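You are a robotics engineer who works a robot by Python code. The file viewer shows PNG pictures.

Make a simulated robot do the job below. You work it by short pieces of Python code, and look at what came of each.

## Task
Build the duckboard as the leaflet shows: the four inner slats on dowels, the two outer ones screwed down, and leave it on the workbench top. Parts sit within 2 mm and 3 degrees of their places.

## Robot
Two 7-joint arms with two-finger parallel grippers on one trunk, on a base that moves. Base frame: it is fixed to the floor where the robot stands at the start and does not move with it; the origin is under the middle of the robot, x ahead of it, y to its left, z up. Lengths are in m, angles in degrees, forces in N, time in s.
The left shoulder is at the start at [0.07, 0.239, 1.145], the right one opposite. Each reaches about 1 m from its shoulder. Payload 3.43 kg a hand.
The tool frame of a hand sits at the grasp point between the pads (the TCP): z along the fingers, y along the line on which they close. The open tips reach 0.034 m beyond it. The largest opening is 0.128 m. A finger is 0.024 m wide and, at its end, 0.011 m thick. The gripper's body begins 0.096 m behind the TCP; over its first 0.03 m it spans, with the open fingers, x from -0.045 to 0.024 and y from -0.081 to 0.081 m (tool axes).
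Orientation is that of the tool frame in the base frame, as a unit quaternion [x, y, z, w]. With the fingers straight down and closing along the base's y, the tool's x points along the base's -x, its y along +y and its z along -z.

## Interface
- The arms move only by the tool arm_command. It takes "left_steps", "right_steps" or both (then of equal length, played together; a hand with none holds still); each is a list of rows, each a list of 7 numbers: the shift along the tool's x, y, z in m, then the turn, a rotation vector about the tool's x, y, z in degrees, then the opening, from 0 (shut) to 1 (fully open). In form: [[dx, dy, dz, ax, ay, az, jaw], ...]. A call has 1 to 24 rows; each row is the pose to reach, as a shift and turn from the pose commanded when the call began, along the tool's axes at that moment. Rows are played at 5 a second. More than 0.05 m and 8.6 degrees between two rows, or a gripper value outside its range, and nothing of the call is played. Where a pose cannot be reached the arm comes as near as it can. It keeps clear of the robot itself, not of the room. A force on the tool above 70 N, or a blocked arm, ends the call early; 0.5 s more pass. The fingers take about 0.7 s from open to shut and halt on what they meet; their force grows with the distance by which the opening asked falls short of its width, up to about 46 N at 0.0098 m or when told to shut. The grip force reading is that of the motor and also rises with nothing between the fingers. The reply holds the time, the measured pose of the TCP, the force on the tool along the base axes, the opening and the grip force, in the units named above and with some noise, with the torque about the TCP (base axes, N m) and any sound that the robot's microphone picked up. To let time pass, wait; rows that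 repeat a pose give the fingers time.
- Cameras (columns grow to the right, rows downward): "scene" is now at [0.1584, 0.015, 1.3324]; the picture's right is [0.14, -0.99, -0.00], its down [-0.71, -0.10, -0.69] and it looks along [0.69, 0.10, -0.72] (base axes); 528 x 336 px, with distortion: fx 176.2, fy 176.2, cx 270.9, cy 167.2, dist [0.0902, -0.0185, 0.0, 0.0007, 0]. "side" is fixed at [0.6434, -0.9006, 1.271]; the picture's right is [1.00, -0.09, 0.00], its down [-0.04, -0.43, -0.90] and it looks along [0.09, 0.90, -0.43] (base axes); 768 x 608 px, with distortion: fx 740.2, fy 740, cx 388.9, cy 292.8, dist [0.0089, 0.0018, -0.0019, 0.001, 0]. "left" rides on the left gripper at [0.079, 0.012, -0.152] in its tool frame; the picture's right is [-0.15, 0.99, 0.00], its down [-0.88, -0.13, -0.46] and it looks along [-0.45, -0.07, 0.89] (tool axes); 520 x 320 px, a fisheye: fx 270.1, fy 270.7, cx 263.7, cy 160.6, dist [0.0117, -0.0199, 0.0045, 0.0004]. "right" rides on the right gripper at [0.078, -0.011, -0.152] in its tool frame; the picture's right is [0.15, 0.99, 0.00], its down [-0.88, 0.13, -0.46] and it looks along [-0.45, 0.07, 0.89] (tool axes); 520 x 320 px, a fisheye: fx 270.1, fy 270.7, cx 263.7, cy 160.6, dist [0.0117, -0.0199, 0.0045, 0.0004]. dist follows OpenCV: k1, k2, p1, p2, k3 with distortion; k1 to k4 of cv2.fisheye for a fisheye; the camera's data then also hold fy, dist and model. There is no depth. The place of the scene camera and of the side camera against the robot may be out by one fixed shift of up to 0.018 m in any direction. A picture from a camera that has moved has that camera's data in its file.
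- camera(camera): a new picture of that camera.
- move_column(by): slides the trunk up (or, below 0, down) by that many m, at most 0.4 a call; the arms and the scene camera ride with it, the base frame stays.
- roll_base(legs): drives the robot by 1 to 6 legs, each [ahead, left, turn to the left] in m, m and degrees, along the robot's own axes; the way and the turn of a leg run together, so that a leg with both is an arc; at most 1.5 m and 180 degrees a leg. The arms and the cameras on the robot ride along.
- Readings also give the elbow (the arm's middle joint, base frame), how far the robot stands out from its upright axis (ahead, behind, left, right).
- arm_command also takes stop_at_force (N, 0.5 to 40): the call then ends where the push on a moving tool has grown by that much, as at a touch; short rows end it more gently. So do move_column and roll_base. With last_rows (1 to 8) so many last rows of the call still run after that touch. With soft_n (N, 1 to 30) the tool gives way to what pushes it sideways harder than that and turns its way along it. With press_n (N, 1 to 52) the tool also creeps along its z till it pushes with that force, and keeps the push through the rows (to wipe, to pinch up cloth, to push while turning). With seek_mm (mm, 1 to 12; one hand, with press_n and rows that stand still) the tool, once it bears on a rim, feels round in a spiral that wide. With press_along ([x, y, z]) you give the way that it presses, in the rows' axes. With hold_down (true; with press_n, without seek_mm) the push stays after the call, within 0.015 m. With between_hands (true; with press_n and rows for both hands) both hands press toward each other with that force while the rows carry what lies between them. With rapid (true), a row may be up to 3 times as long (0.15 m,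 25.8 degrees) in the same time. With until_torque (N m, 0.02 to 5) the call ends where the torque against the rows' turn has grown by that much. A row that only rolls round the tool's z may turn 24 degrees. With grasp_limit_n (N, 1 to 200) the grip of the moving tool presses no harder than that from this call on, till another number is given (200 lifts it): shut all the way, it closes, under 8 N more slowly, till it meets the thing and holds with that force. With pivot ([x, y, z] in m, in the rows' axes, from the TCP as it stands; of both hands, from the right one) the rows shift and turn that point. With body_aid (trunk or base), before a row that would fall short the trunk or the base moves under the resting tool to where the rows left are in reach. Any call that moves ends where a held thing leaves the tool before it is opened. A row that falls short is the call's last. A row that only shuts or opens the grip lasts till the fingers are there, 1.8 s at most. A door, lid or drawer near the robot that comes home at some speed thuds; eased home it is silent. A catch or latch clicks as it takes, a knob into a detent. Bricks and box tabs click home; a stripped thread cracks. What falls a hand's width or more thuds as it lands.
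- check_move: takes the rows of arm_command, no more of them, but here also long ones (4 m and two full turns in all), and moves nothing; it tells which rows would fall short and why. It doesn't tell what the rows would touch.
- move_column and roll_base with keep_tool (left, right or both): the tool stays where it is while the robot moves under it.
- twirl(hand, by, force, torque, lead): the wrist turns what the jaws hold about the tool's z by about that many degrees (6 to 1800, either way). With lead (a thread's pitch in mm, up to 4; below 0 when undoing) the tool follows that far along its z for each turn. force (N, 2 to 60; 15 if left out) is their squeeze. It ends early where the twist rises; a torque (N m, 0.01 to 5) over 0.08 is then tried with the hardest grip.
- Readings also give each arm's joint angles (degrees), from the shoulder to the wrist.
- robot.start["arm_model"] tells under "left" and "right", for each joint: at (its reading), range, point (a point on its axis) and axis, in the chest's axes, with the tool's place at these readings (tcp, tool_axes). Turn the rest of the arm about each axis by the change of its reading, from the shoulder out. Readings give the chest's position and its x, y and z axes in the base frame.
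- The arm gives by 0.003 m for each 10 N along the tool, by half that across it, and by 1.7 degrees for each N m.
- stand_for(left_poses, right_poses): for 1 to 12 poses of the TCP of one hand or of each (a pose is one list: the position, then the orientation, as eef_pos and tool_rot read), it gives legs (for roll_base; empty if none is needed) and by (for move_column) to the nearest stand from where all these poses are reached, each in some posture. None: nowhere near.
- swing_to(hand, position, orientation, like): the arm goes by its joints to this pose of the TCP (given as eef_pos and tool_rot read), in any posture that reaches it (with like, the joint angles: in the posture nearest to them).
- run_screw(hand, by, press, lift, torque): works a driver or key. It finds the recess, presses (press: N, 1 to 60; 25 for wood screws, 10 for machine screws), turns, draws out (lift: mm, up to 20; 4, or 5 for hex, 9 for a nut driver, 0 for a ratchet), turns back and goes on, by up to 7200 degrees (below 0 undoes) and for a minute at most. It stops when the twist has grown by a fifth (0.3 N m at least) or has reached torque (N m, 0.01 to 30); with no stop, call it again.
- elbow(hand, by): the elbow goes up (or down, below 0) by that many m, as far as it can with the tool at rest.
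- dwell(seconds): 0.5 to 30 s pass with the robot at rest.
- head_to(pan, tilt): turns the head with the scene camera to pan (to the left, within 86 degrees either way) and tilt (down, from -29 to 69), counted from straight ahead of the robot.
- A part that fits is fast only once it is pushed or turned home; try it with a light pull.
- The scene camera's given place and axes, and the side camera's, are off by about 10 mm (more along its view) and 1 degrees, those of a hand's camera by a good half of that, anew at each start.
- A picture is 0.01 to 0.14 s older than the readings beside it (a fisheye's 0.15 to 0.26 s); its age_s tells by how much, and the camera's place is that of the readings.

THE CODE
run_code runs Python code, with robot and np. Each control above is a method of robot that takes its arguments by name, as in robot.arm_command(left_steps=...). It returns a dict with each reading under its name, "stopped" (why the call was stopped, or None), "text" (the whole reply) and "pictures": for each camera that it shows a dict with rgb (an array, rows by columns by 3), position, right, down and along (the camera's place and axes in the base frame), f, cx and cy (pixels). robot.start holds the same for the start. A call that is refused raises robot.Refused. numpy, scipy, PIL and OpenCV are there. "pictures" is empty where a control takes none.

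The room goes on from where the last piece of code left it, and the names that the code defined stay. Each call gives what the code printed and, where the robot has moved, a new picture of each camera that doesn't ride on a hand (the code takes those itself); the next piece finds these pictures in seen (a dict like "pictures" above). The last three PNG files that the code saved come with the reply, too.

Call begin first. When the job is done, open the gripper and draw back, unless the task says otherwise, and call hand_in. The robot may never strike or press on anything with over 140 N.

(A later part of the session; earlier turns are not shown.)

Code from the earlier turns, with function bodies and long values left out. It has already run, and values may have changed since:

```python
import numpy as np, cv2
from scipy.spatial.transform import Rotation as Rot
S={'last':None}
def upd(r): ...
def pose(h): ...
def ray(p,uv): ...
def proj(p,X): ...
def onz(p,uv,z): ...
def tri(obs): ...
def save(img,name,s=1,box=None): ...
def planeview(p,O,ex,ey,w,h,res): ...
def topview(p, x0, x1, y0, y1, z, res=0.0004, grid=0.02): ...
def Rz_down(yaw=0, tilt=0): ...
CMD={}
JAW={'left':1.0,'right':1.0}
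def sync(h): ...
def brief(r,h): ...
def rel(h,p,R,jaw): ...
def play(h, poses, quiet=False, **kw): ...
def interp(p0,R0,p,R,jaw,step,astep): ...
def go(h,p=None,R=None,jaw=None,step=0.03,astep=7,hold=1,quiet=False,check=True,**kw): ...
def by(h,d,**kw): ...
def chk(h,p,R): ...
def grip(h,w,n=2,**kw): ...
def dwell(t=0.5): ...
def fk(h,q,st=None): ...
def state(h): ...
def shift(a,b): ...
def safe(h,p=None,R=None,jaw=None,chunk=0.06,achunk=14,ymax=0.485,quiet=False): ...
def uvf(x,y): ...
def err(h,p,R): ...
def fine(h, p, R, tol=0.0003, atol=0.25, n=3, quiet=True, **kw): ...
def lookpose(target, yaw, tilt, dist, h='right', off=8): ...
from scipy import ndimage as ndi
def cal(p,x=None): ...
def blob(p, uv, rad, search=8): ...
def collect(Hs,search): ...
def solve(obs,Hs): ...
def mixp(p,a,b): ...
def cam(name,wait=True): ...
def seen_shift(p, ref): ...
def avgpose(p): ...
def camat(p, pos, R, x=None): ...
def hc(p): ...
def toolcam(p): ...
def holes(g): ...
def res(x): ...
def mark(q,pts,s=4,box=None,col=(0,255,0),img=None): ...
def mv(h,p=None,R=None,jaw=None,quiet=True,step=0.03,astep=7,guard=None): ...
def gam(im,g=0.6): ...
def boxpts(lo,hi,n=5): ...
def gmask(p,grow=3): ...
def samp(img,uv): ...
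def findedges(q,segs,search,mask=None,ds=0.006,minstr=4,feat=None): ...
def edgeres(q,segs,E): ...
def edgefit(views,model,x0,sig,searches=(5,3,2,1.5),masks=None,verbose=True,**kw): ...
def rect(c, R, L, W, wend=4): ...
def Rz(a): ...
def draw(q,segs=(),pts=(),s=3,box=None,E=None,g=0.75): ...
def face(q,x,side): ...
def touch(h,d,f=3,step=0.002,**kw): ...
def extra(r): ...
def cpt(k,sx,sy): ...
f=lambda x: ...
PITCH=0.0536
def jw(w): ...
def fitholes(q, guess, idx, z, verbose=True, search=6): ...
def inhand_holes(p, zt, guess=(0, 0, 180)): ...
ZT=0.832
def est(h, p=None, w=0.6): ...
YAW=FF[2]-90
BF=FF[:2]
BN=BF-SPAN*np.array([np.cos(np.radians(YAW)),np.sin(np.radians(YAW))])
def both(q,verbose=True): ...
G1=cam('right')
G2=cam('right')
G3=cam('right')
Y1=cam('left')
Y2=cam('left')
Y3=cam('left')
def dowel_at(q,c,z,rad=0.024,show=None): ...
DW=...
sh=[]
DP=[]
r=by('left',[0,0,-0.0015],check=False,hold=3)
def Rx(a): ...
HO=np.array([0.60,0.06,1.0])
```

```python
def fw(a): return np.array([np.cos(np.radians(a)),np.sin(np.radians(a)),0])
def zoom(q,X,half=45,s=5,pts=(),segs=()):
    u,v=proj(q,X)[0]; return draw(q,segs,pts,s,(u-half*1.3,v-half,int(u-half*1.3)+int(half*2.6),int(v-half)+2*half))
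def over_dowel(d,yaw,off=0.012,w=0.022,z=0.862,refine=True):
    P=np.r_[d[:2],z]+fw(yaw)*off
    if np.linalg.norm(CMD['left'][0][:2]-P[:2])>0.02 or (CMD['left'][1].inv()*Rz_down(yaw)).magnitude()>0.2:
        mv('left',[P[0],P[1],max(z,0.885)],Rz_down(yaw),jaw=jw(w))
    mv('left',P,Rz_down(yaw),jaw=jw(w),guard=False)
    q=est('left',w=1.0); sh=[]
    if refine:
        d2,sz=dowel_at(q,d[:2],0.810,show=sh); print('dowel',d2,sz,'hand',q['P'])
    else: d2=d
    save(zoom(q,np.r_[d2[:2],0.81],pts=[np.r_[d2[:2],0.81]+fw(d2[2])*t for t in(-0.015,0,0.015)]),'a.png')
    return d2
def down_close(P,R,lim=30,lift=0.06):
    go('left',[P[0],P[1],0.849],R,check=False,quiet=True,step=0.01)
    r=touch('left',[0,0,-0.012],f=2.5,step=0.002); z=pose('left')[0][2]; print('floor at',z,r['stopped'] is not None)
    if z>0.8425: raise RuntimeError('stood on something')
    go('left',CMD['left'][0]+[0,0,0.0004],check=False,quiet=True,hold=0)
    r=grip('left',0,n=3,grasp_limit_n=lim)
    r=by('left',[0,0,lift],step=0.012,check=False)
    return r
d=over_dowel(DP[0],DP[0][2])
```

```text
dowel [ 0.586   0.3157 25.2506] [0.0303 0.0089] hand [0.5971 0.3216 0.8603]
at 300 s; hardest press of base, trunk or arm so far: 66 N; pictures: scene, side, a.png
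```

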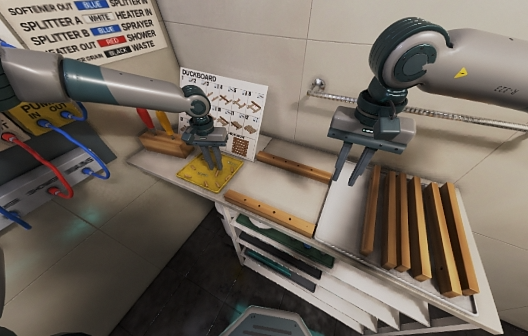

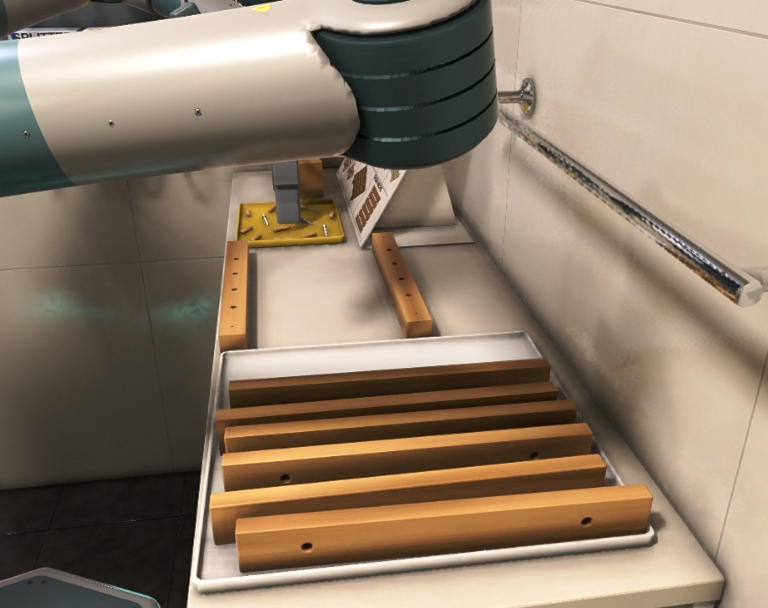

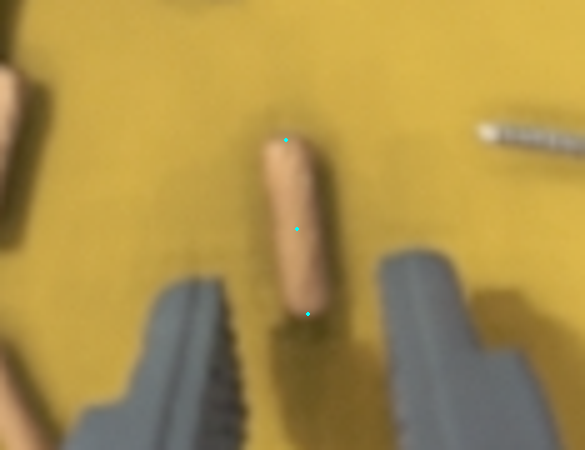

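```python
r=down_close(np.r_[d[:2],0]+fw(d[2])*0.012,Rz_down(d[2]))
p=cam('left'); q=toolcam(p)
save(zoom(q,[0.012,0,0.0305],pts=[[0.027,0,0.0305],[0.012,0,0.0305],[-0.003,0,0.0305]]),'a.png')
```

```text
>> stopped in row 6 (left hand): force
floor at 0.8398 True
left t=304.6 pos [0.5965 0.3204 0.8399] F [0.7, -0.1, -0.1] T [-0.01, 0.03, -0.01] w 0.0064 g 39.3 stopped: None
left t=306.3 pos [0.5973 0.3202 0.9003] F [0.0, 0.2, -0.9] T [-0.03, 0.02, 0.04] w 0.0064 g 39.1 stopped: None
at 307 s; hardest press of base, trunk or arm so far: 66 N; pictures: scene, side, a.png
```

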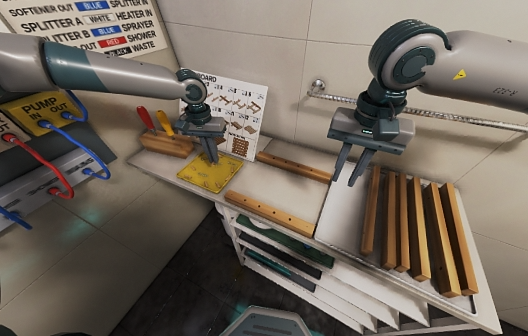

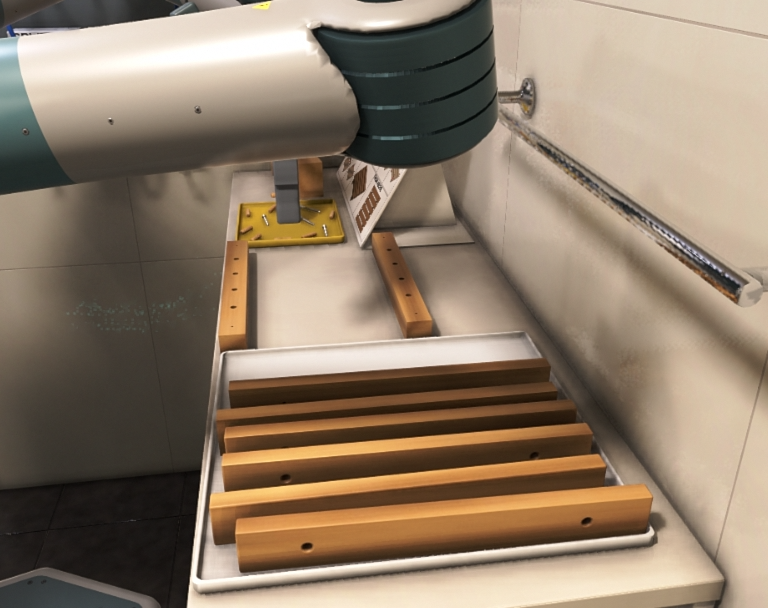

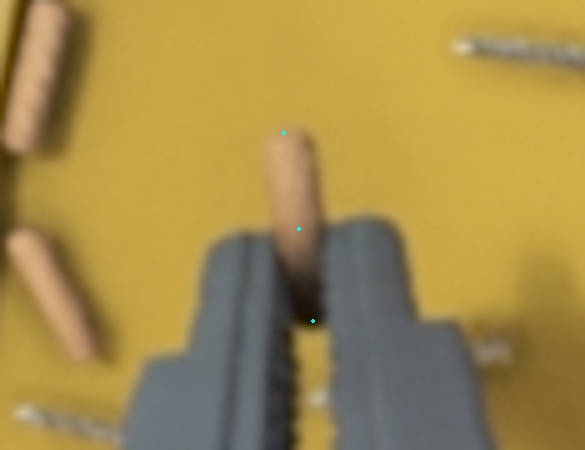

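```python
HO=np.array([0.60,0.08,0.93]); RL=Rz_down(90,-45); RR=Rx(45)*Rz_down(0)
DL=np.array([0.012,0,0.0305]); AX=RL.apply([1,0,0]); print(AX,RR.apply([0,0,1]))
PL=HO-RL.apply(DL); PR=HO+AX*0.036
mv('left',[0.60,0.22,0.95],Rz_down(60,0))
mv('left',PL,RL,quiet=False)
mv('right',PR+AX*0.10,RR,jaw=jw(0.022),guard=True,quiet=False)
mv('right',PR+AX*0.035,RR)
pl=cam('left'); pr=cam('right'); ql=est('left',pl); qr=est('right',pr)
D=ql['P']+ql['R'].apply(DL); a=ql['R'].apply([1,0,0]); pts=[D-a*0.015,D,D+a*0.015]
tips=[qr['P']+qr['R'].apply([sx*0.012,sy*0.011,0.034]) for sx in(-1,1) for sy in(-1,1)]
save(np.hstack([zoom(ql,D+a*0.02,pts=pts+tips,half=55,s=4),zoom(qr,D,pts=pts+tips,half=55,s=4)]),'a.png')
```

```text
[-0.     -0.7071  0.7071] [ 0.      0.7071 -0.7071]
left [0.5977 0.1128 0.9445] err [ 0.0023 -0.0027 -0.0014] [ 0.1525  0.3122 -0.3047]
left elbow [0.3204, 0.4628, 1.1884] q [99.7, 42.9, -108.4, 106.4, 136.1, -52.1, 110.9] chest [0.1397, -0.1547, 1.1416] base [0.1345, -0.1576, 21.5]
right [ 0.5999 -0.0166  1.0259] err [0.0001 0.0004 0.0003] [-0.0282 -0.1315  0.3175]
right elbow [0.6933, -0.4968, 1.1053] q [81.1, 45.0, -68.3, 136.9, -101.5, 63.7, -64.6] chest [0.1396, -0.1549, 1.1417] base [0.1345, -0.1576, 21.5]
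at 322 s; hardest press of base, trunk or arm so far: 66 N; pictures: scene, side, a.png
```

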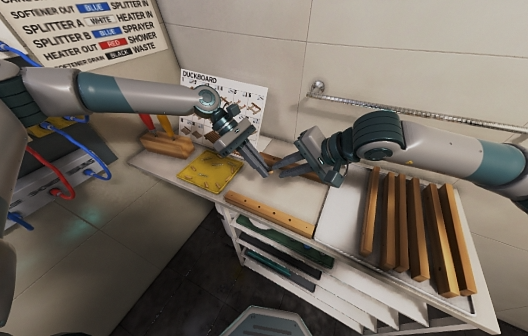

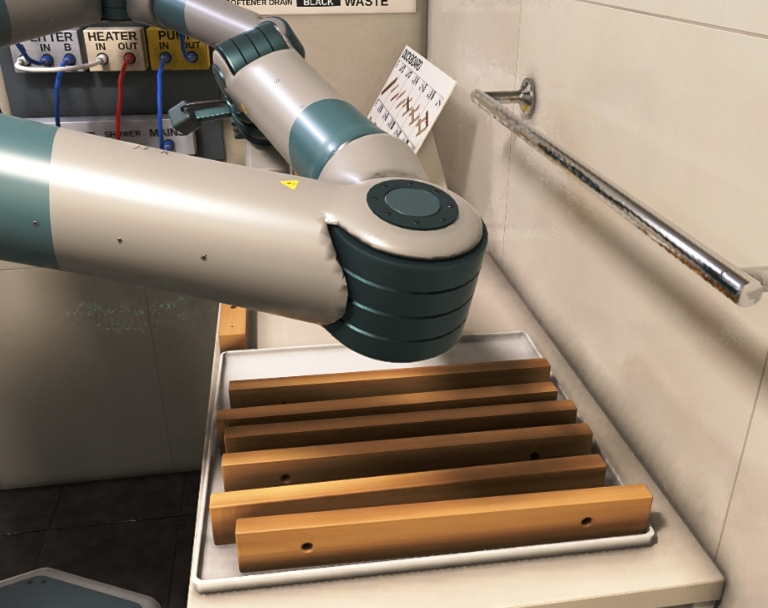

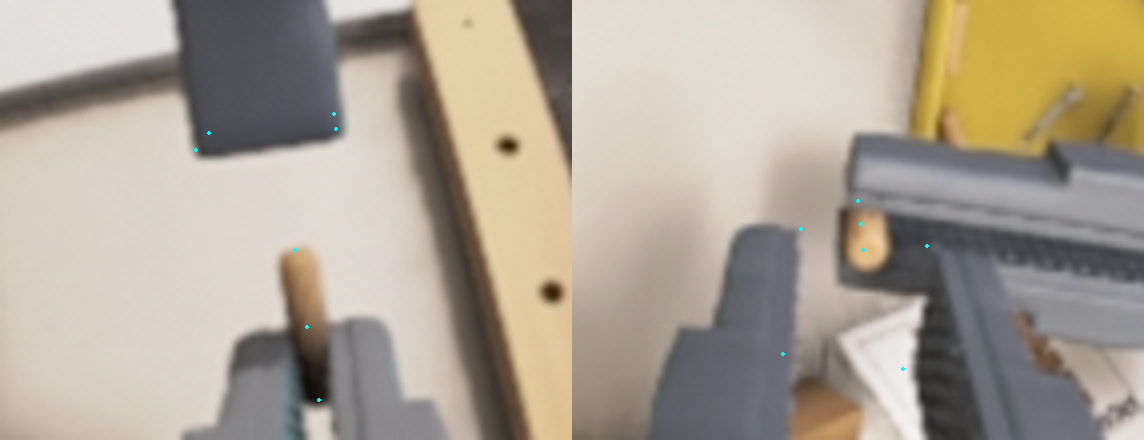

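```python
tgt=D+AX*0.037+RR.apply([0,0.0007,0])
r=go('right',tgt,RR,step=0.005,stop_at_force=3,check=False)
pl=cam('left'); pr=cam('right'); ql=hc(pl); qr=hc(pr)
im1=np.hstack([zoom(ql,D+a*0.005,half=45,s=4),zoom(qr,D,pts=pts,half=45,s=4)])
print('dowel in right tool',qr['R'].inv().apply(ql['P']+ql['R'].apply(DL)-qr['P']))
r=grip('right',0,n=3,grasp_limit_n=200); print(r['left_wrist_force'])
pl=cam('left'); pr=cam('right'); ql=hc(pl); qr=hc(pr)
im2=np.hstack([zoom(ql,D+a*0.005,half=45,s=4),zoom(qr,D,pts=pts,half=45,s=4)])
r=grip('left',0.03,n=3)
pl=cam('left'); pr=cam('right'); ql=hc(pl); qr=hc(pr)
im3=np.hstack([zoom(ql,D+a*0.005,half=45,s=4),zoom(qr,D,pts=pts,half=45,s=4)])
save(np.vstack([im1,im2,im3]),'a.png'); print(S['last']['right_width'])
```

```text
right t=323.8 pos [0.5986 0.0569 0.958 ] F [0.4, -0.9, -0.4] T [-0.01, 0.0, -0.01] w 0.0223 g 0.1 stopped: None
dowel in right tool [ 0.0004 -0.0006  0.0373]
right t=325.8 pos [0.5986 0.0569 0.9579] F [0.2, -1.6, 0.6] T [-0.06, 0.0, -0.03] w 0.0063 g 45.9 stopped: None
[0.5, 1.8, 1.6]
left t=327.7 pos [0.5987 0.1114 0.943 ] F [-0.6, 0.5, -0.9] T [-0.04, -0.02, -0.03] w 0.0303 g 0.2 stopped: None
0.0063
at 329 s; hardest press of base, trunk or arm so far: 66 N; pictures: scene, side, a.png
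```

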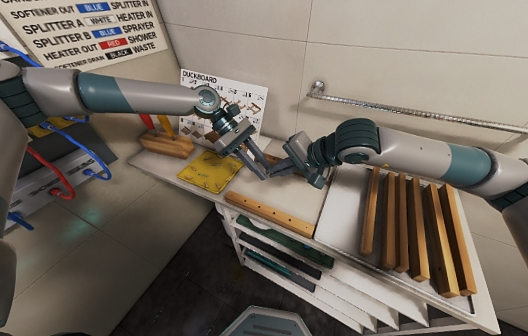

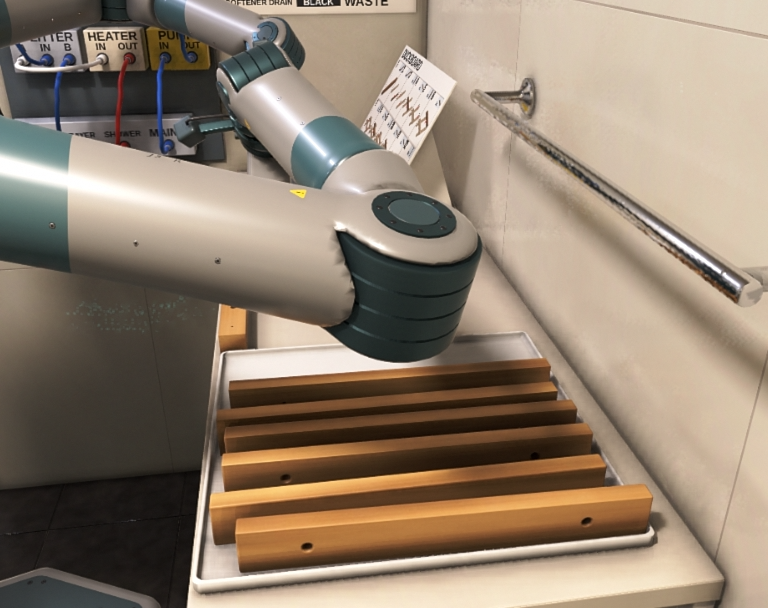

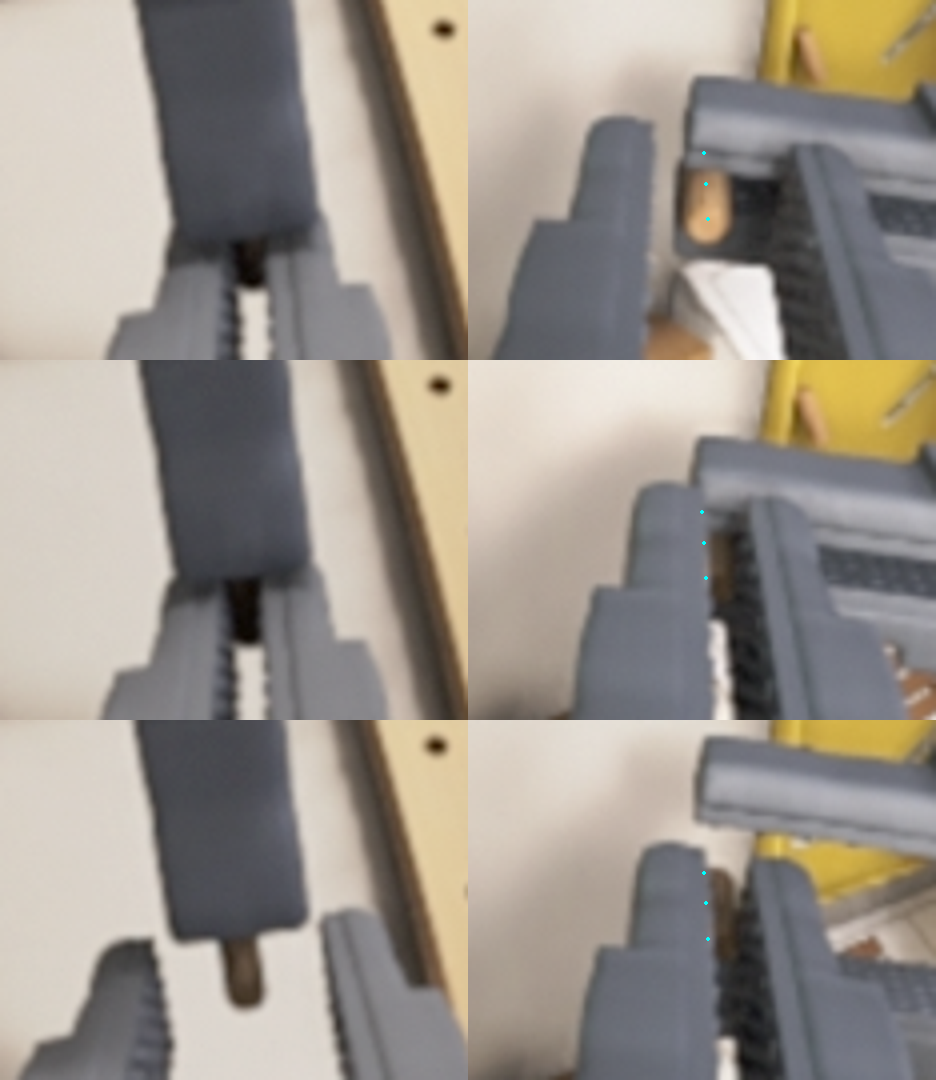

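```python
go('right',CMD['right'][0]+AX*0.012,check=False,quiet=True)
pl=cam('left'); pr=cam('right'); ql=hc(pl); qr=hc(pr)
def cylpts(x,z,r=0.004,n=16): return [[x+r*np.cos(t),r*np.sin(t),z] for t in np.linspace(0,2*np.pi,n,endpoint=False)]
T=lambda X: qr['P']+qr['R'].apply(X)
tips=[[sx*0.012,sy,0.034] for sx in(-1,1) for sy in(0.004,0.015)]
i1=zoom(ql,T([0,0,0.04]),half=30,s=8,pts=T(np.array(cylpts(0,0.052)+tips)))
qt=toolcam(pr)
i2=zoom(qt,[0,0,0.04],half=30,s=8,pts=cylpts(0,0.052)+cylpts(0,0.022))
save(np.hstack([i1,i2]),'a.png')
```

```text
at 330 s; hardest press of base, trunk or arm so far: 66 N; pictures: scene, side, a.png
```

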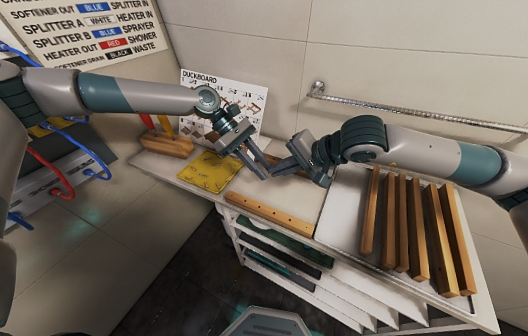

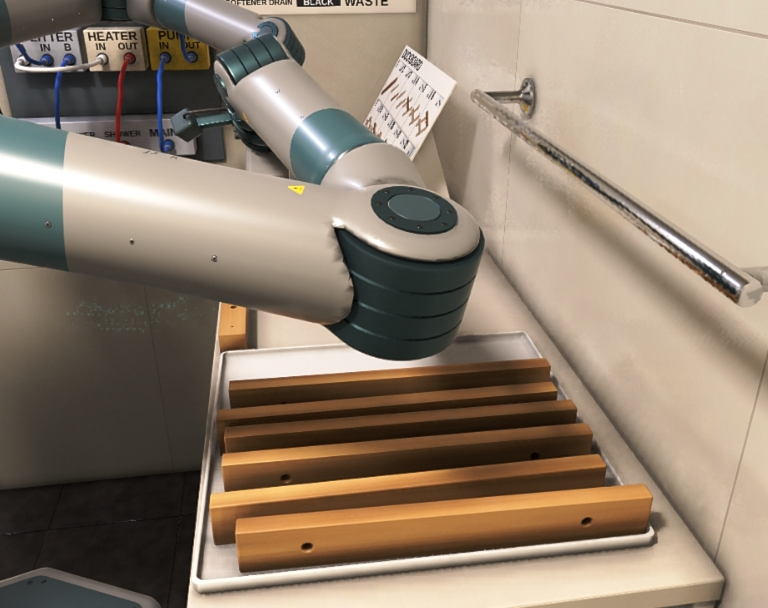

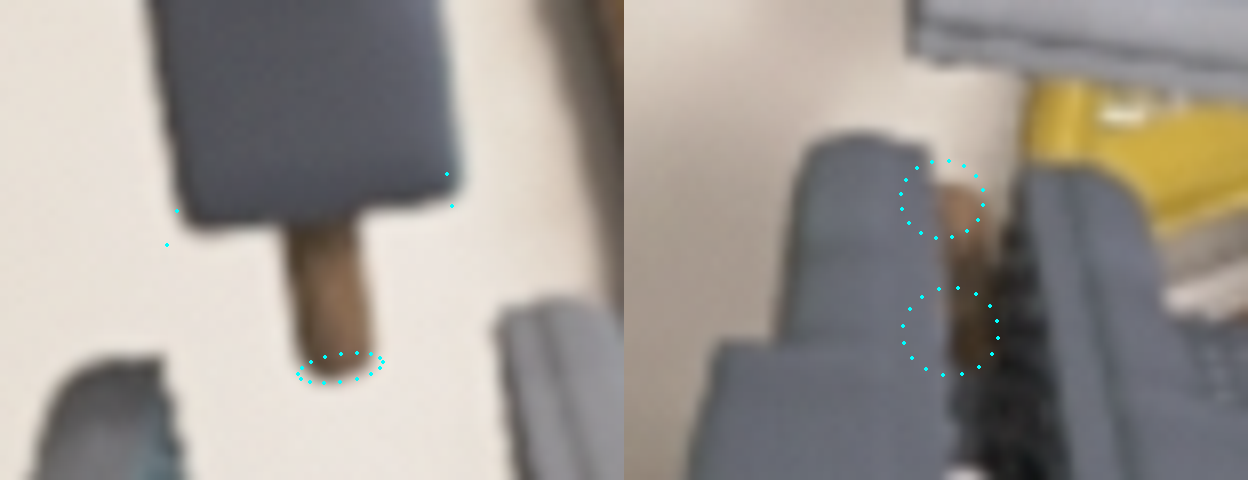

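```python
BAT={'N':np.array([0.5320,0.0572,93.5]),'F':np.array([0.7612,0.0700,93.47])}
def hole(b,i,z=None):
    g=BAT[b] if isinstance(b,str) else b
    return np.array([g[0],g[1],ZT if z is None else z])+Rz(g[2]).apply([(i-2.5)*PITCH,0,0])
def dowel_tip(p,z=0.052,show=True):
    q=toolcam(p); xs=np.arange(-0.008,0.012,0.0001); 
    P=np.array([[[x,y,z-0.001] for y in(0.0012,0.002,0.0028)] for x in xs]); I=samp(q['rgb'].astype(float),proj(q,P.reshape(-1,3)).reshape(len(xs),3,2)).mean(1)
    g=np.linalg.norm(ndi.gaussian_filter1d(I,4,axis=0,order=1),axis=1); g[xs<-0.002]=0; g[xs>0.008]=0
    x=xs[g.argmax()]-0.0034
    return np.array([x,0.0005,z])
print(dowel_tip(pr))
TIP=dowel_tip(pr)
def leave_left():
    go('left',CMD['left'][0]-RL.apply([0,0,0.05]),check=False,quiet=True)
    mv('left',[0.60,0.27,0.95],Rz_down(70,0))
leave_left()
def hover(b,i,TIP,gap=0.005,yaw=None,skip=()):
    R=Rz_down(YAW if yaw is None else yaw); H=hole(b,i)
    P=H+[0,0,gap]-R.apply(TIP)
    if np.linalg.norm(CMD['right'][0]-P)>0.03:
        mv('right',P+[0,0,0.035],R)
    mv('right',P,R)
    return look_hole(b,i,TIP,skip)
def look_hole(b,i,TIP,skip=()):
    p=cam('right'); q=hc(p)
    g=fitholes(q,BAT[b],[k for k in range(6) if k!=i and k not in skip],ZT)
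    H=hole(g,i); t=q['P']+q['R'].apply(TIP); e=H-t; print('hole-tip mm',e*1000)
    save(zoom(q,H,half=60,s=4,pts=[hole(g,k) for k in range(6)]+[t]),'a.png')
    return e,g,q
e,g,q=hover('N',1,TIP)
```

```text
[-0.0012  0.0005  0.052 ]
holes [0, 2, 3, 4, 5] pose [ 0.5312  0.0565 93.4984] scale 1.0017 res mm 0.12
hole-tip mm [ 0.3816 -0.603  -5.7525]
at 339 s; hardest press of base, trunk or arm so far: 66 N; pictures: scene, side, a.png
```

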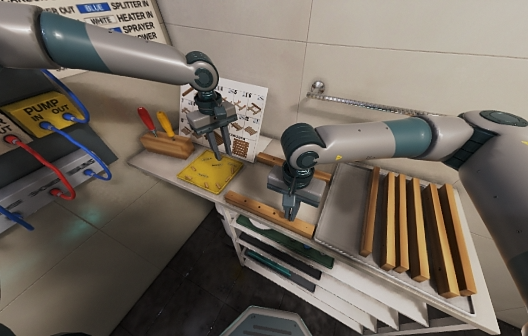

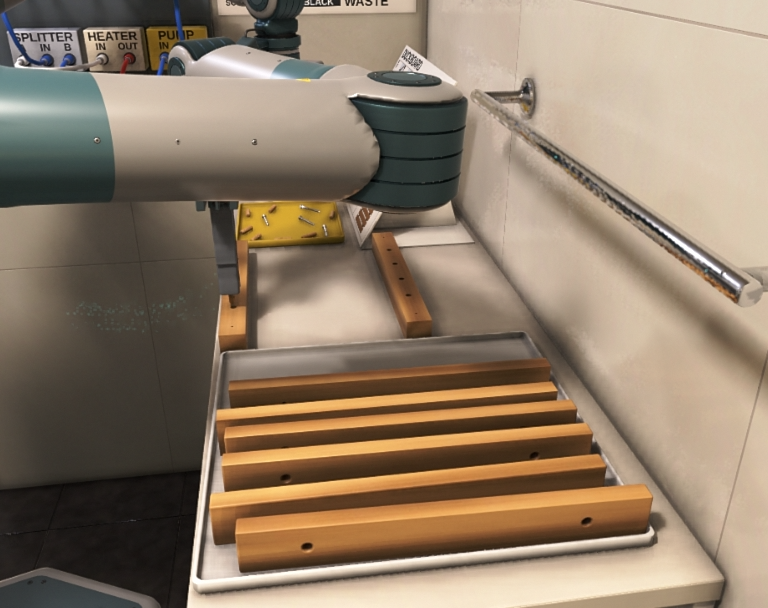

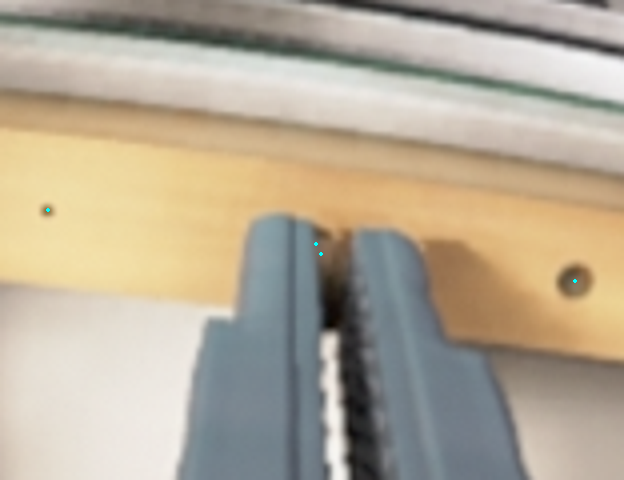

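```python
by('right',[e[0],e[1],-0.003],check=False,quiet=True)
e,g,q=look_hole('N',1,TIP)
z0=q['P'][2]+e[2]; print('z at mouth',z0)
r=touch('right',[e[0]*0.7,e[1]*0.7,e[2]-0.003],f=5,step=0.001); brief(r,'right')
if not r['stopped']:
    r=touch('right',[0,0,-0.012],f=5,step=0.001); brief(r,'right')
r=dwell(0.5); print(r['right_mean force'],'depth',z0-pose('right')[0][2])
e,g,q=look_hole('N',1,TIP)
save(np.hstack([zoom(cal(cam('side')),hole('N',1),half=35,s=6),zoom(q,hole('N',1),half=35,s=6)]),'a.png')
```

```text
holes [0, 2, 3, 4, 5] pose [ 0.5313  0.0557 93.5712] scale 0.9985 res mm 0.11
hole-tip mm [-0.0088 -0.2802 -2.666 ]
z at mouth 0.8839988919988492
right t=341.9 pos [ 0.5355 -0.0232  0.8817] F [1.1, -1.5, 1.3] T [-0.03, 0.01, 0.05] w 0.0063 g 45.9 stopped: None
  >> stopped in row 6 (right hand): force
right t=343.5 pos [ 0.5353 -0.0236  0.878 ] F [0.7, -0.4, -1.2] T [-0.04, -0.03, -0.02] w 0.0063 g 45.7 stopped: stopped in row 6 (right hand): the force on the tool changed by as much as was asked; the commanded pose now lies on the row's line, as far along as the tool got
[-0.03, -0.45, -1.4] depth 0.005898891998849187
holes [0, 2, 3, 4, 5] pose [ 0.532   0.0565 93.3647] scale 0.9971 res mm 0.12
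hole-tip mm [-0.6302 -0.4206  5.4144]
at 345 s; hardest press of base, trunk or arm so far: 66 N; pictures: scene, side, a.png
```

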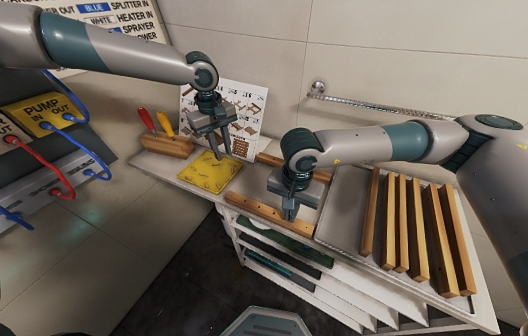

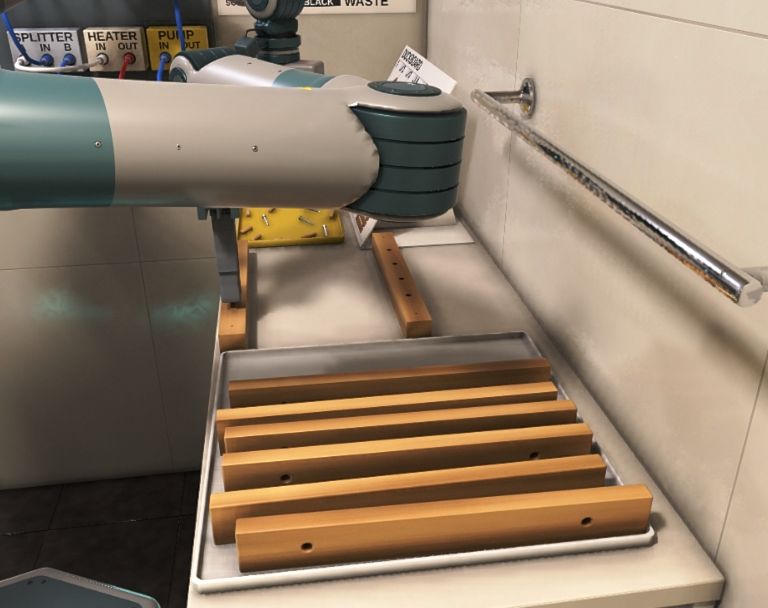

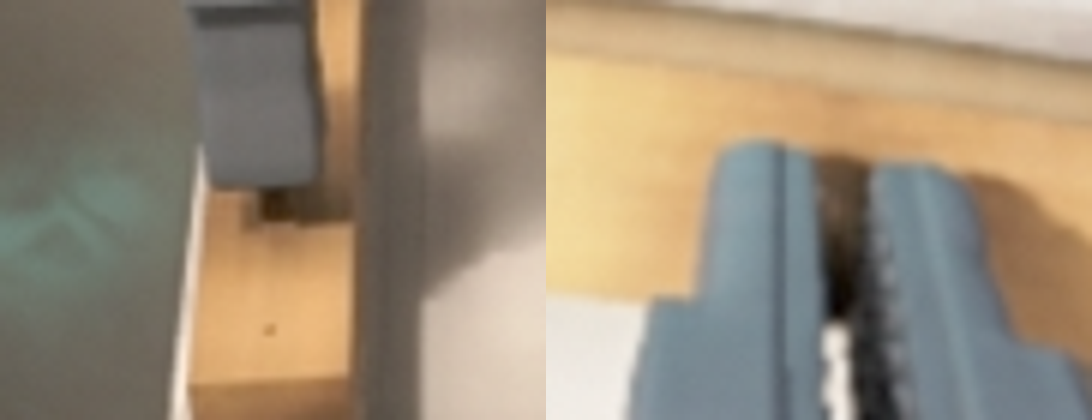

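```python
for k in range(10):
    r=by('right',[0,0,-0.002],check=False,quiet=True,hold=2)
    print('cmd %.1f'%((z0-CMD['right'][0][2])*1000),'depth %.1f'%((z0-pose('right')[0][2])*1000),r['right_mean force'],r['right_wrist_torque'],r['right_width'],r['stopped'])
    if r['stopped'] or r['right_mean force'][2]>30 or z0-pose('right')[0][2]>0.0155: break
e,g,q=look_hole('N',1,TIP)
save(np.hstack([zoom(cal(cam('side')),hole('N',1),half=35,s=6),zoom(q,hole('N',1),half=35,s=6)]),'a.png')
```

```text
cmd 8.0 depth 6.0 [0.08, 0.97, 1.2] [0.06, -0.03, -0.03] 0.0063 None
cmd 10.0 depth 6.1 [-0.5, 0.57, 6.83] [0.0, 0.02, 0.0] 0.0063 None
cmd 12.0 depth 6.7 [-1.2, -0.02, 9.06] [-0.06, 0.04, -0.02] 0.0063 None
cmd 14.0 depth 7.2 [-2.83, -0.55, 12.11] [-0.07, 0.04, -0.07] 0.0063 None
cmd 16.0 depth 7.8 [-1.78, -0.73, 14.42] [-0.11, 0.02, 0.01] 0.0063 None
cmd 18.0 depth 9.7 [-1.49, -0.88, 17.06] [-0.05, 0.01, -0.03] 0.0063 None
cmd 20.0 depth 11.0 [-3.22, -2.37, 19.22] [-0.08, 0.07, -0.03] 0.0063 None
cmd 22.0 depth 11.7 [-3.62, -2.97, 21.95] [-0.09, 0.05, -0.04] 0.0063 None
cmd 24.0 depth 13.4 [-3.41, -3.0, 24.62] [-0.16, 0.07, -0.02] 0.0063 None
cmd 26.0 depth 14.3 [-1.34, -2.26, 25.84] [-0.05, -0.02, 0.03] 0.0063 None
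holes [0, 2, 3, 4, 5] pose [ 0.5313  0.0571 93.3483] scale 1.0037 res mm 0.15
hole-tip mm [-0.4475  0.1951 13.0698]
at 353 s; hardest press of base, trunk or arm so far: 66 N; pictures: scene, side, a.png
```

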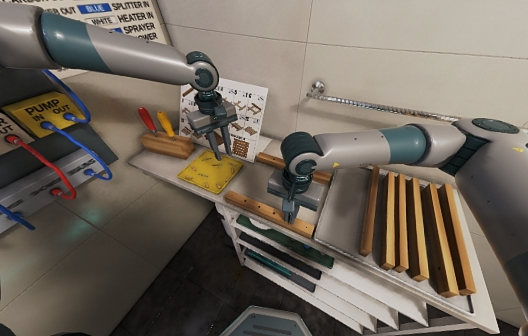

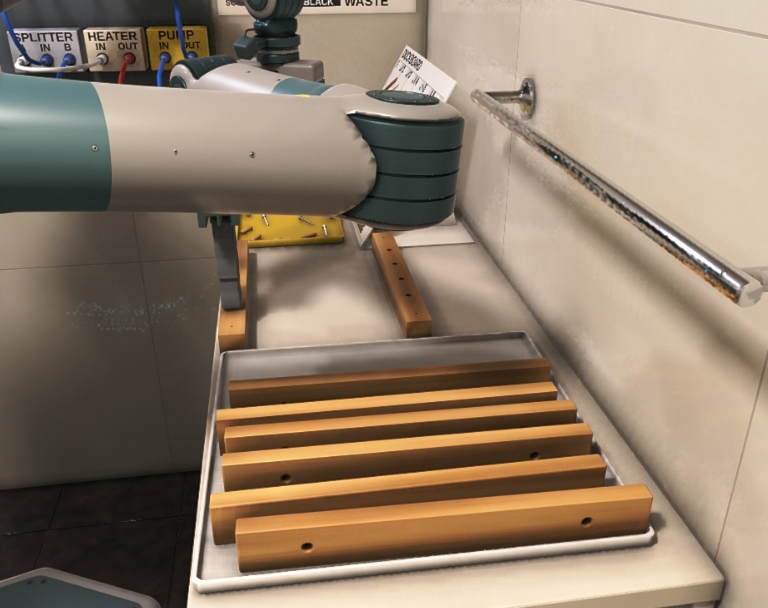

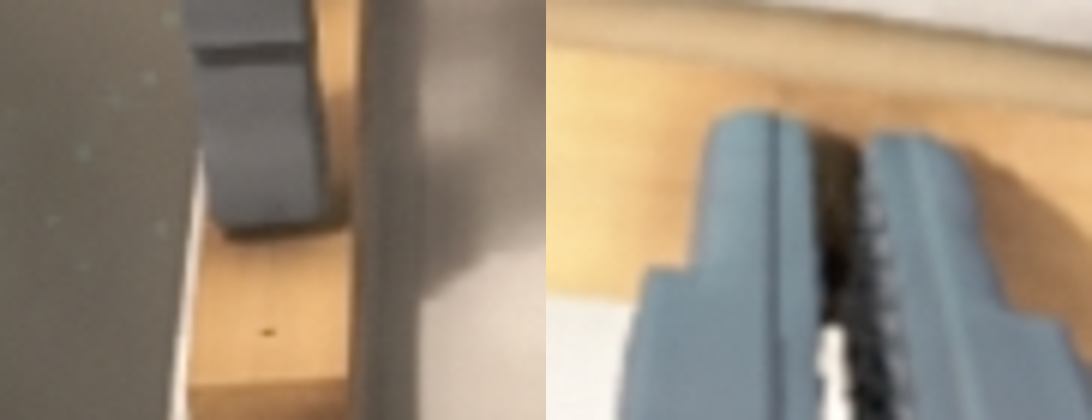

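```python
r=by('right',[0,0,0.010],check=False,step=0.004,hold=2); print(r['right_mean force'])
r=grip('right',0.02,n=2)
r=by('right',[0,0,0.025],check=False,step=0.01)
p=cam('right'); q=est('right',p,1.0); g=fitholes(q,BAT['N'],[0,2,3,4,5],ZT); H=hole(g,1)
i1=zoom(q,H,half=35,s=6,pts=[H+[0,0,z] for z in (0,0.012,0.016)]); i0=zoom(cal(cam('side')),H,half=35,s=6,pts=[H+[0,0,z] for z in (0,0.012,0.016)])
go('right',[H[0],H[1],ZT+0.034+0.022],jaw=0,check=False,hold=2)
r=touch('right',[0,0,-0.012],f=4,step=0.002); print('top at',(pose('right')[0][2]-0.034-ZT)*1000)
for k in range(12):
    r=by('right',[0,0,-0.004 if k<3 else -0.002],check=False,quiet=True,hold=2,step=0.002)
    print('cmd %.1f'%((CMD['right'][0][2]-0.034-ZT)*1000),'stands %.1f'%((pose('right')[0][2]-0.034-ZT)*1000),r['right_mean force'],r['right_wrist_torque'],r['right_width'],r['stopped'])
    if r['stopped'] or r['right_mean force'][2]>48: break
r=go('right',[H[0],H[1],ZT+0.034+0.03],check=False,step=0.006)
save(np.hstack([i0,i1]),'a.png')
```

```text
right t=354.3 pos [ 0.5356 -0.0235  0.8698] F [0.5, 0.1, -1.3] T [0.06, 0.01, 0.06] w 0.0063 g 46.0 stopped: None
[0.25, 0.62, 0.06]
right t=355.0 pos [ 0.5347 -0.0242  0.8694] F [-0.7, 0.6, -0.1] T [-0.04, 0.01, -0.03] w 0.0202 g 0.1 stopped: None
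right t=356.1 pos [ 0.5352 -0.024   0.8963] F [0.2, 0.5, -0.2] T [-0.01, 0.02, -0.04] w 0.0202 g 0.0 stopped: None
holes [0, 2, 3, 4, 5] pose [ 0.5321  0.0569 93.4941] scale 1.0039 res mm 0.12
right t=357.8 pos [ 0.5365 -0.0233  0.886 ] F [-0.2, 0.0, 1.2] T [-0.04, 0.0, -0.03] w 0.0 g 34.5 stopped: None
  >> stopped in row 5 (right hand): force
top at 17.299999999999983
cmd 13.3 stands 17.1 [-0.59, -0.22, 9.05] [0.0, 0.03, -0.03] 0.0 None
cmd 9.3 stands 17.0 [0.51, -2.37, 19.46] [-0.11, -0.03, 0.0] 0.0 None
cmd 5.3 stands 16.1 [-1.16, -2.04, 26.48] [-0.07, 0.06, -0.04] 0.0 None
cmd 3.3 stands 15.9 [-1.18, -2.38, 29.62] [-0.1, 0.07, -0.03] 0.0 None
cmd 1.3 stands 15.0 [-1.02, -2.59, 32.55] [-0.11, 0.04, -0.01] 0.0 None
cmd -0.7 stands 12.6 [-0.35, -4.59, 34.48] [-0.17, 0.03, 0.0] 0.0 None
cmd -2.7 stands 12.4 [-0.78, -4.99, 37.16] [-0.17, 0.02, -0.01] 0.0 None
cmd -4.7 stands 10.6 [-0.93, -5.48, 39.33] [-0.19, 0.03, -0.01] 0.0 None
cmd -6.7 stands 9.5 [0.78, -4.68, 42.07] [-0.18, -0.06, 0.01] 0.0 None
cmd -8.7 stands 9.0 [0.13, -5.51, 45.23] [-0.26, -0.02, -0.05] 0.0 None
cmd -10.7 stands 9.0 [-0.63, -6.65, 49.68] [-0.26, -0.01, -0.03] 0.0 None
right t=369.4 pos [ 0.5357 -0.0233  0.8965] F [0.3, -0.3, 0.2] T [-0.05, -0.02, 0.01] w 0.0 g 34.4 stopped: None
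at 369 s; hardest press of base, trunk or arm so far: 66 N; pictures: scene, side, a.png
```

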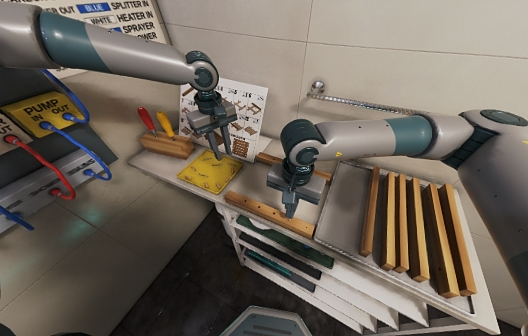

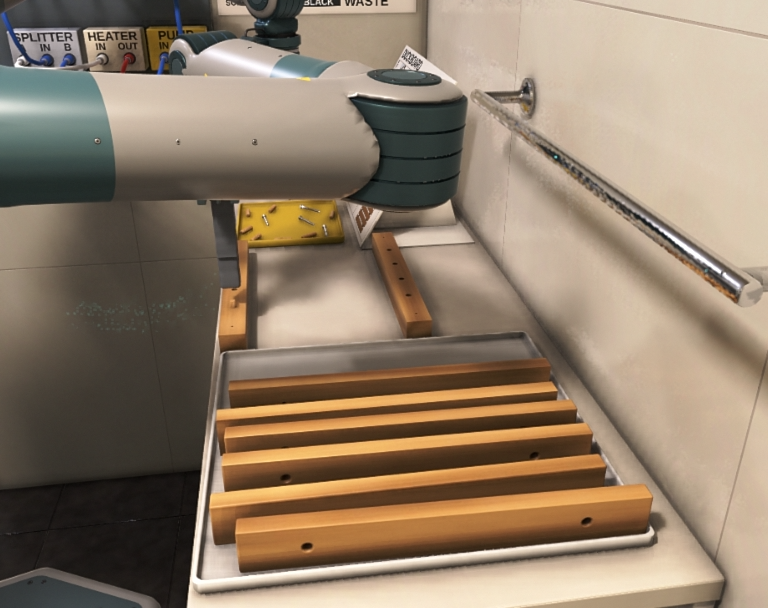

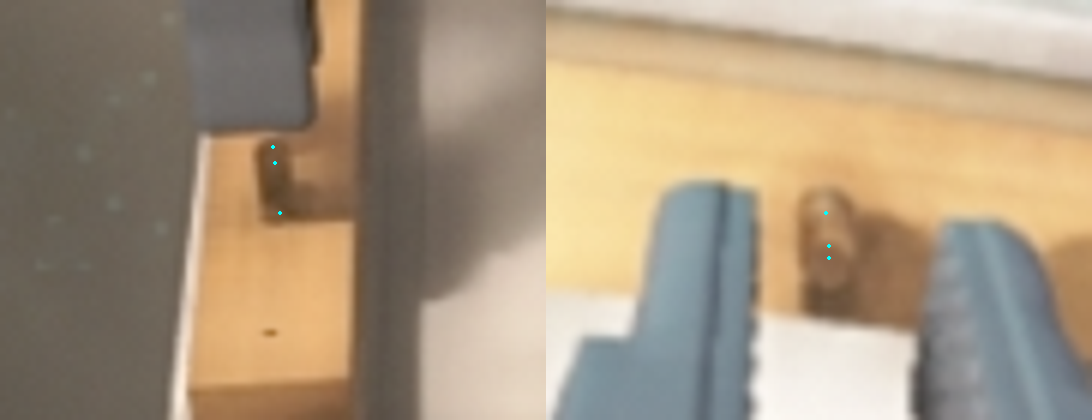

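```python
def press_to(h,F,ztop,k=2200,log=True,maxit=8):
    # from light touch: go down till the mean force is F
    f=0
    for it in range(maxit):
        dz=min(0.012,max(0.001,(F-f)/k*0.85))
        r=by(h,[0,0,-dz],check=False,quiet=True,hold=2,step=0.002)
        f=r[h+'_mean force'][2] if h+'_mean force' in r else r[h+'_wrist_force'][2]
        if log: print('   stands %.1f'%((pose(h)[0][2]-0.034-ztop)*1000),r.get(h+'_mean force'))
        if r['stopped'] or f>F-2: break
    return r
def feel(h,ztop,d=0.012,f=3):
    r=touch(h,[0,0,-d],f=f,step=0.002); p=cam(h); z=hc(p)['P'][2]
    v=(z-0.034-ztop)*1000; print('felt %.1f mm'%v, r['stopped'] is not None); return v
go('right',[H[0],H[1],ZT+0.034+0.015],check=False,quiet=True)
feel('right',ZT); press_to('right',56,ZT)
go('right',[H[0],H[1],ZT+0.034+0.015],check=False,quiet=True,step=0.006)
feel('right',ZT)
go('right',[H[0],H[1],0.93],check=False,quiet=True)
mv('right',PR+AX*0.10,RR,jaw=jw(0.022))
d=over_dowel(DP[1],DP[1][2]); state('left')
```

```text
>> stopped in row 5 (right hand): force
felt 10.1 mm True
   stands 9.7 [0.73, -1.1, 29.4]
   stands 9.5 [-1.33, -5.17, 54.91]
  >> stopped in row 5 (right hand): force
felt 10.8 mm True
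left elbow [0.2422, 0.4901, 1.2235] q [109.8, 52.3, -123.0, 95.7, 100.7, -71.9, 89.7] chest [0.1391, -0.1553, 1.1434] base [0.1345, -0.1576, 21.5]
Traceback (most recent call last):
  File "code49", line 21, in <module>
    d=over_dowel(DP[1],DP[1][2]); state('left')
  File "code40", line 8, in over_dowel
    mv('left',[P[0],P[1],max(z,0.885)],Rz_down(yaw),jaw=jw(w))
    ~~^^^^^^^^^^^^^^^^^^^^^^^^^^^^^^^^^^^^^^^^^^^^^^^^^^^^^^^^
  File "code22", line 5, in mv
    if guard: safe(h,p,R,jaw,quiet=True)
              ~~~~^^^^^^^^^^^^^^^^^^^^^^
RuntimeError: elbow near the wall
at 385 s; hardest press of base, trunk or arm so far: 66 N; pictures: scene, side
```

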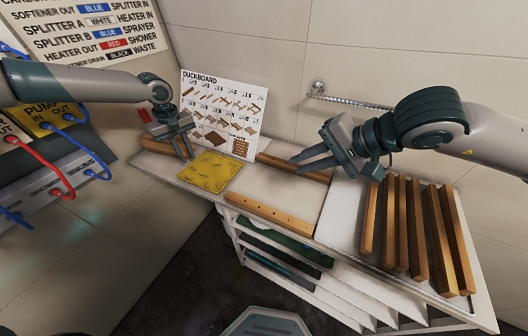

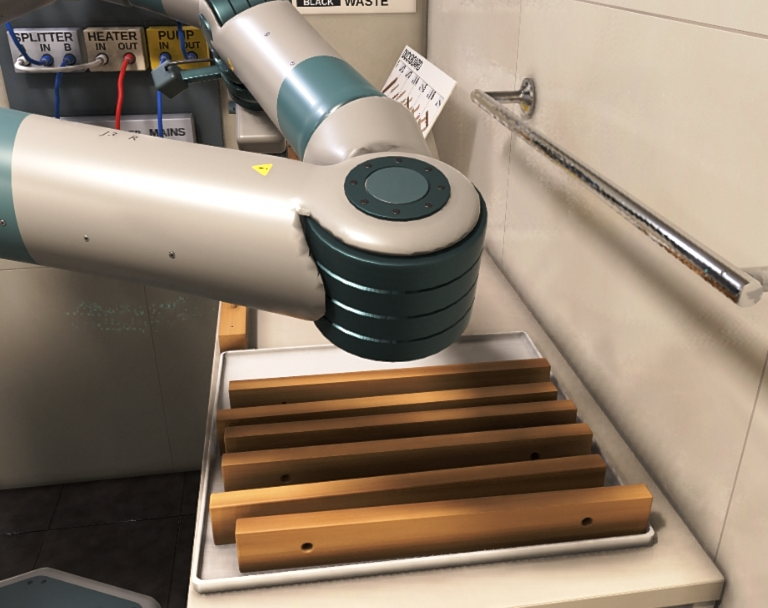

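```python
def safe(h,p=None,R=None,jaw=None,chunk=0.06,achunk=14,ymax=0.505,quiet=False):
    p0,R0=CMD[h]; p=p0 if p is None else np.array(p,float); R=R0 if R is None else R; jaw=JAW[h] if jaw is None else jaw
    c=chk(h,p,R)
    if 'every row is in reach' not in c: raise RuntimeError('reach: '+c)
    for q,Q,j in interp(p0,R0,p,R,jaw,chunk,achunk):
        e=S['last']['left_elbow']
        if h=='left' and e[1]>0.472 and e[0]<0.5 and S['last']['left_joint angles'][2]>-140:
            r=upd(robot.elbow(hand='left',by=0.05)); extra(r); e=S['last']['left_elbow']; print('elbow raised',e)
        if h=='left' and e[1]>ymax-0.01 and e[0]<0.5 and q[1]>CMD[h][0][1]: state(h); raise RuntimeError('elbow near the wall')
        r=go(h,q,Q,j,hold=0,quiet=True,check=False)
        if r['stopped']: brief(r,h); raise RuntimeError('stopped')
    r=go(h,hold=0,quiet=quiet,check=False)
    if not quiet: state(h)
    return r
d=over_dowel(DP[1],DP[1][2]); state('left')
r=down_close(np.r_[d[:2],0]+fw(d[2])*0.012,Rz_down(d[2]))
def inleft(name='b.png'):
    p=cam('left'); q=toolcam(p)
    xs=np.arange(0.018,0.036,0.0001)
    P=np.array([[[x,y,0.0305] for y in(-0.001,0.0005,0.002)] for x in xs]); I=samp(q['rgb'].astype(float),proj(q,P.reshape(-1,3)).reshape(len(xs),3,2)).mean(1)
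    g=np.linalg.norm(ndi.gaussian_filter1d(I,5,axis=0,order=1),axis=1); xe=xs[g.argmax()]-0.0005
    save(zoom(q,[0.012,0,0.0305],pts=[[xe,0,0.0305],[xe-0.015,0,0.0305],[xe-0.03,0,0.0305]]),name)
    print('free end at x=%.4f'%xe,'width',p['width']); return xe
xe=inleft()
```

```text
dowel [ 0.564   0.4218 73.7431] [0.0301 0.0084] hand [0.5679 0.4325 0.8622]
left elbow [0.2494, 0.4948, 1.2139] q [107.4, 52.1, -123.2, 95.5, 99.3, -70.0, 90.6] chest [0.139, -0.1551, 1.1434] base [0.1345, -0.1576, 21.5]
  >> stopped in row 3 (left hand): force
floor at 0.8473 True
Traceback (most recent call last):
  File "code50", line 17, in <module>
    r=down_close(np.r_[d[:2],0]+fw(d[2])*0.012,Rz_down(d[2]))
  File "code40", line 19, in down_close
    if z>0.8425: raise RuntimeError('stood on something')
                 ^^^^^^^^^^^^^^^^^^^^^^^^^^^^^^^^^^^^^^^^
RuntimeError: stood on something
at 389 s; hardest press of base, trunk or arm so far: 66 N; pictures: scene, side, a.png
```

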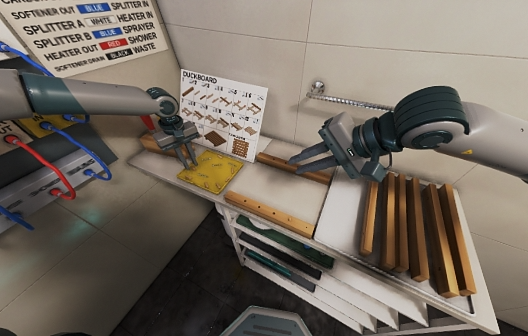

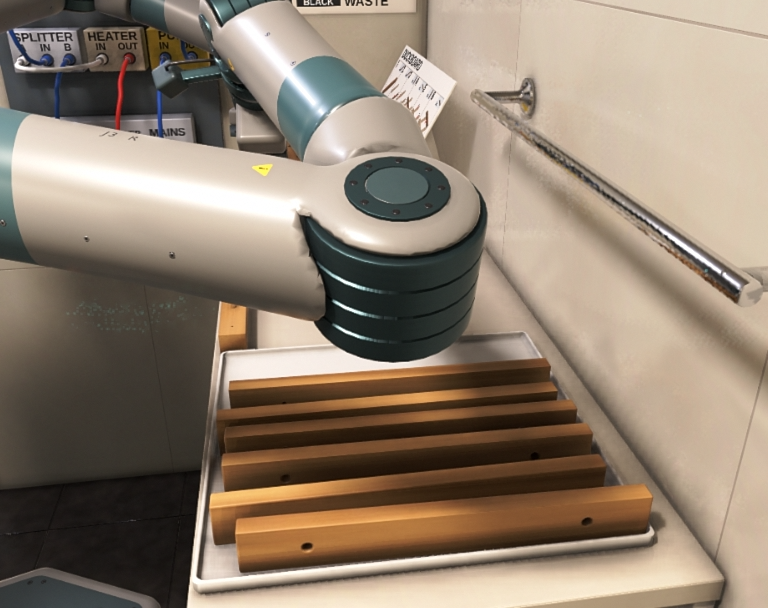

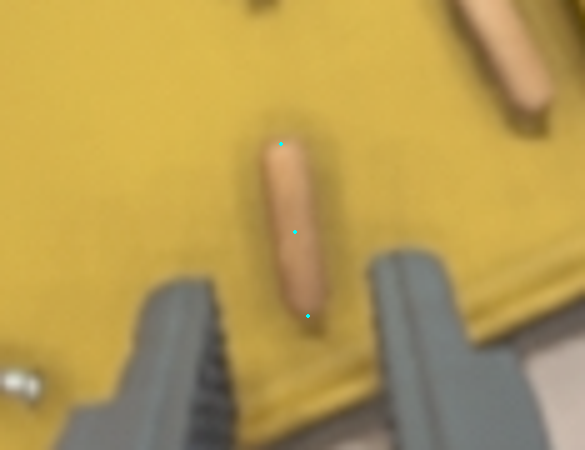

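```python
by('left',[0,0,0.04],check=False)
r=upd(robot.elbow(hand='left',by=0.06)); extra(r); state('left')
mv('left',[0.60,0.35,0.90],Rz_down(60,0),jaw=1); Y4=cam('left')
mv('left',[0.61,0.35,0.90],Rz_down(3,0)); Y5=cam('left')
vs=[hc(p) for p in (Y1,Y2,Y3,Y4,Y5)]
def tmodel(x,q): return rect(np.array([x[0],x[1],x[3]]),Rz(x[2]),x[4],x[5],1)
x,sd_,Es=edgefit(vs,tmodel,[0.595,0.352,2.3,0.812,0.184,0.205],[.005,.005,2,.002,.01,.01],searches=(3,2,1.5)); print(x); TRAY=x
im=topview(hc(Y5),0.49,0.71,0.24,0.47,0.8125,0.0002)
save(im,'a.png'); save(draw(hc(Y4),tmodel(x,0),s=3,box=(90,0,450,230)),'b.png')
```

```text
left t=389.7 pos [0.5691 0.4352 0.8875] F [0.2, 0.0, -0.8] T [0.01, -0.02, 0.0] w 0.0222 g 0.1 stopped: None
left elbow [0.2666, 0.4715, 1.2856] q [120.9, 45.6, -142.7, 95.9, 110.1, -60.0, 87.2] chest [0.1401, -0.1546, 1.1447] base [0.1345, -0.1576, 21.5]
edgefit n 302 med px 0.26
[0.5945 0.352  2.9218 0.8164 0.1811 0.2013]
at 399 s; hardest press of base, trunk or arm so far: 66 N; pictures: scene, side, a.png, b.png
```

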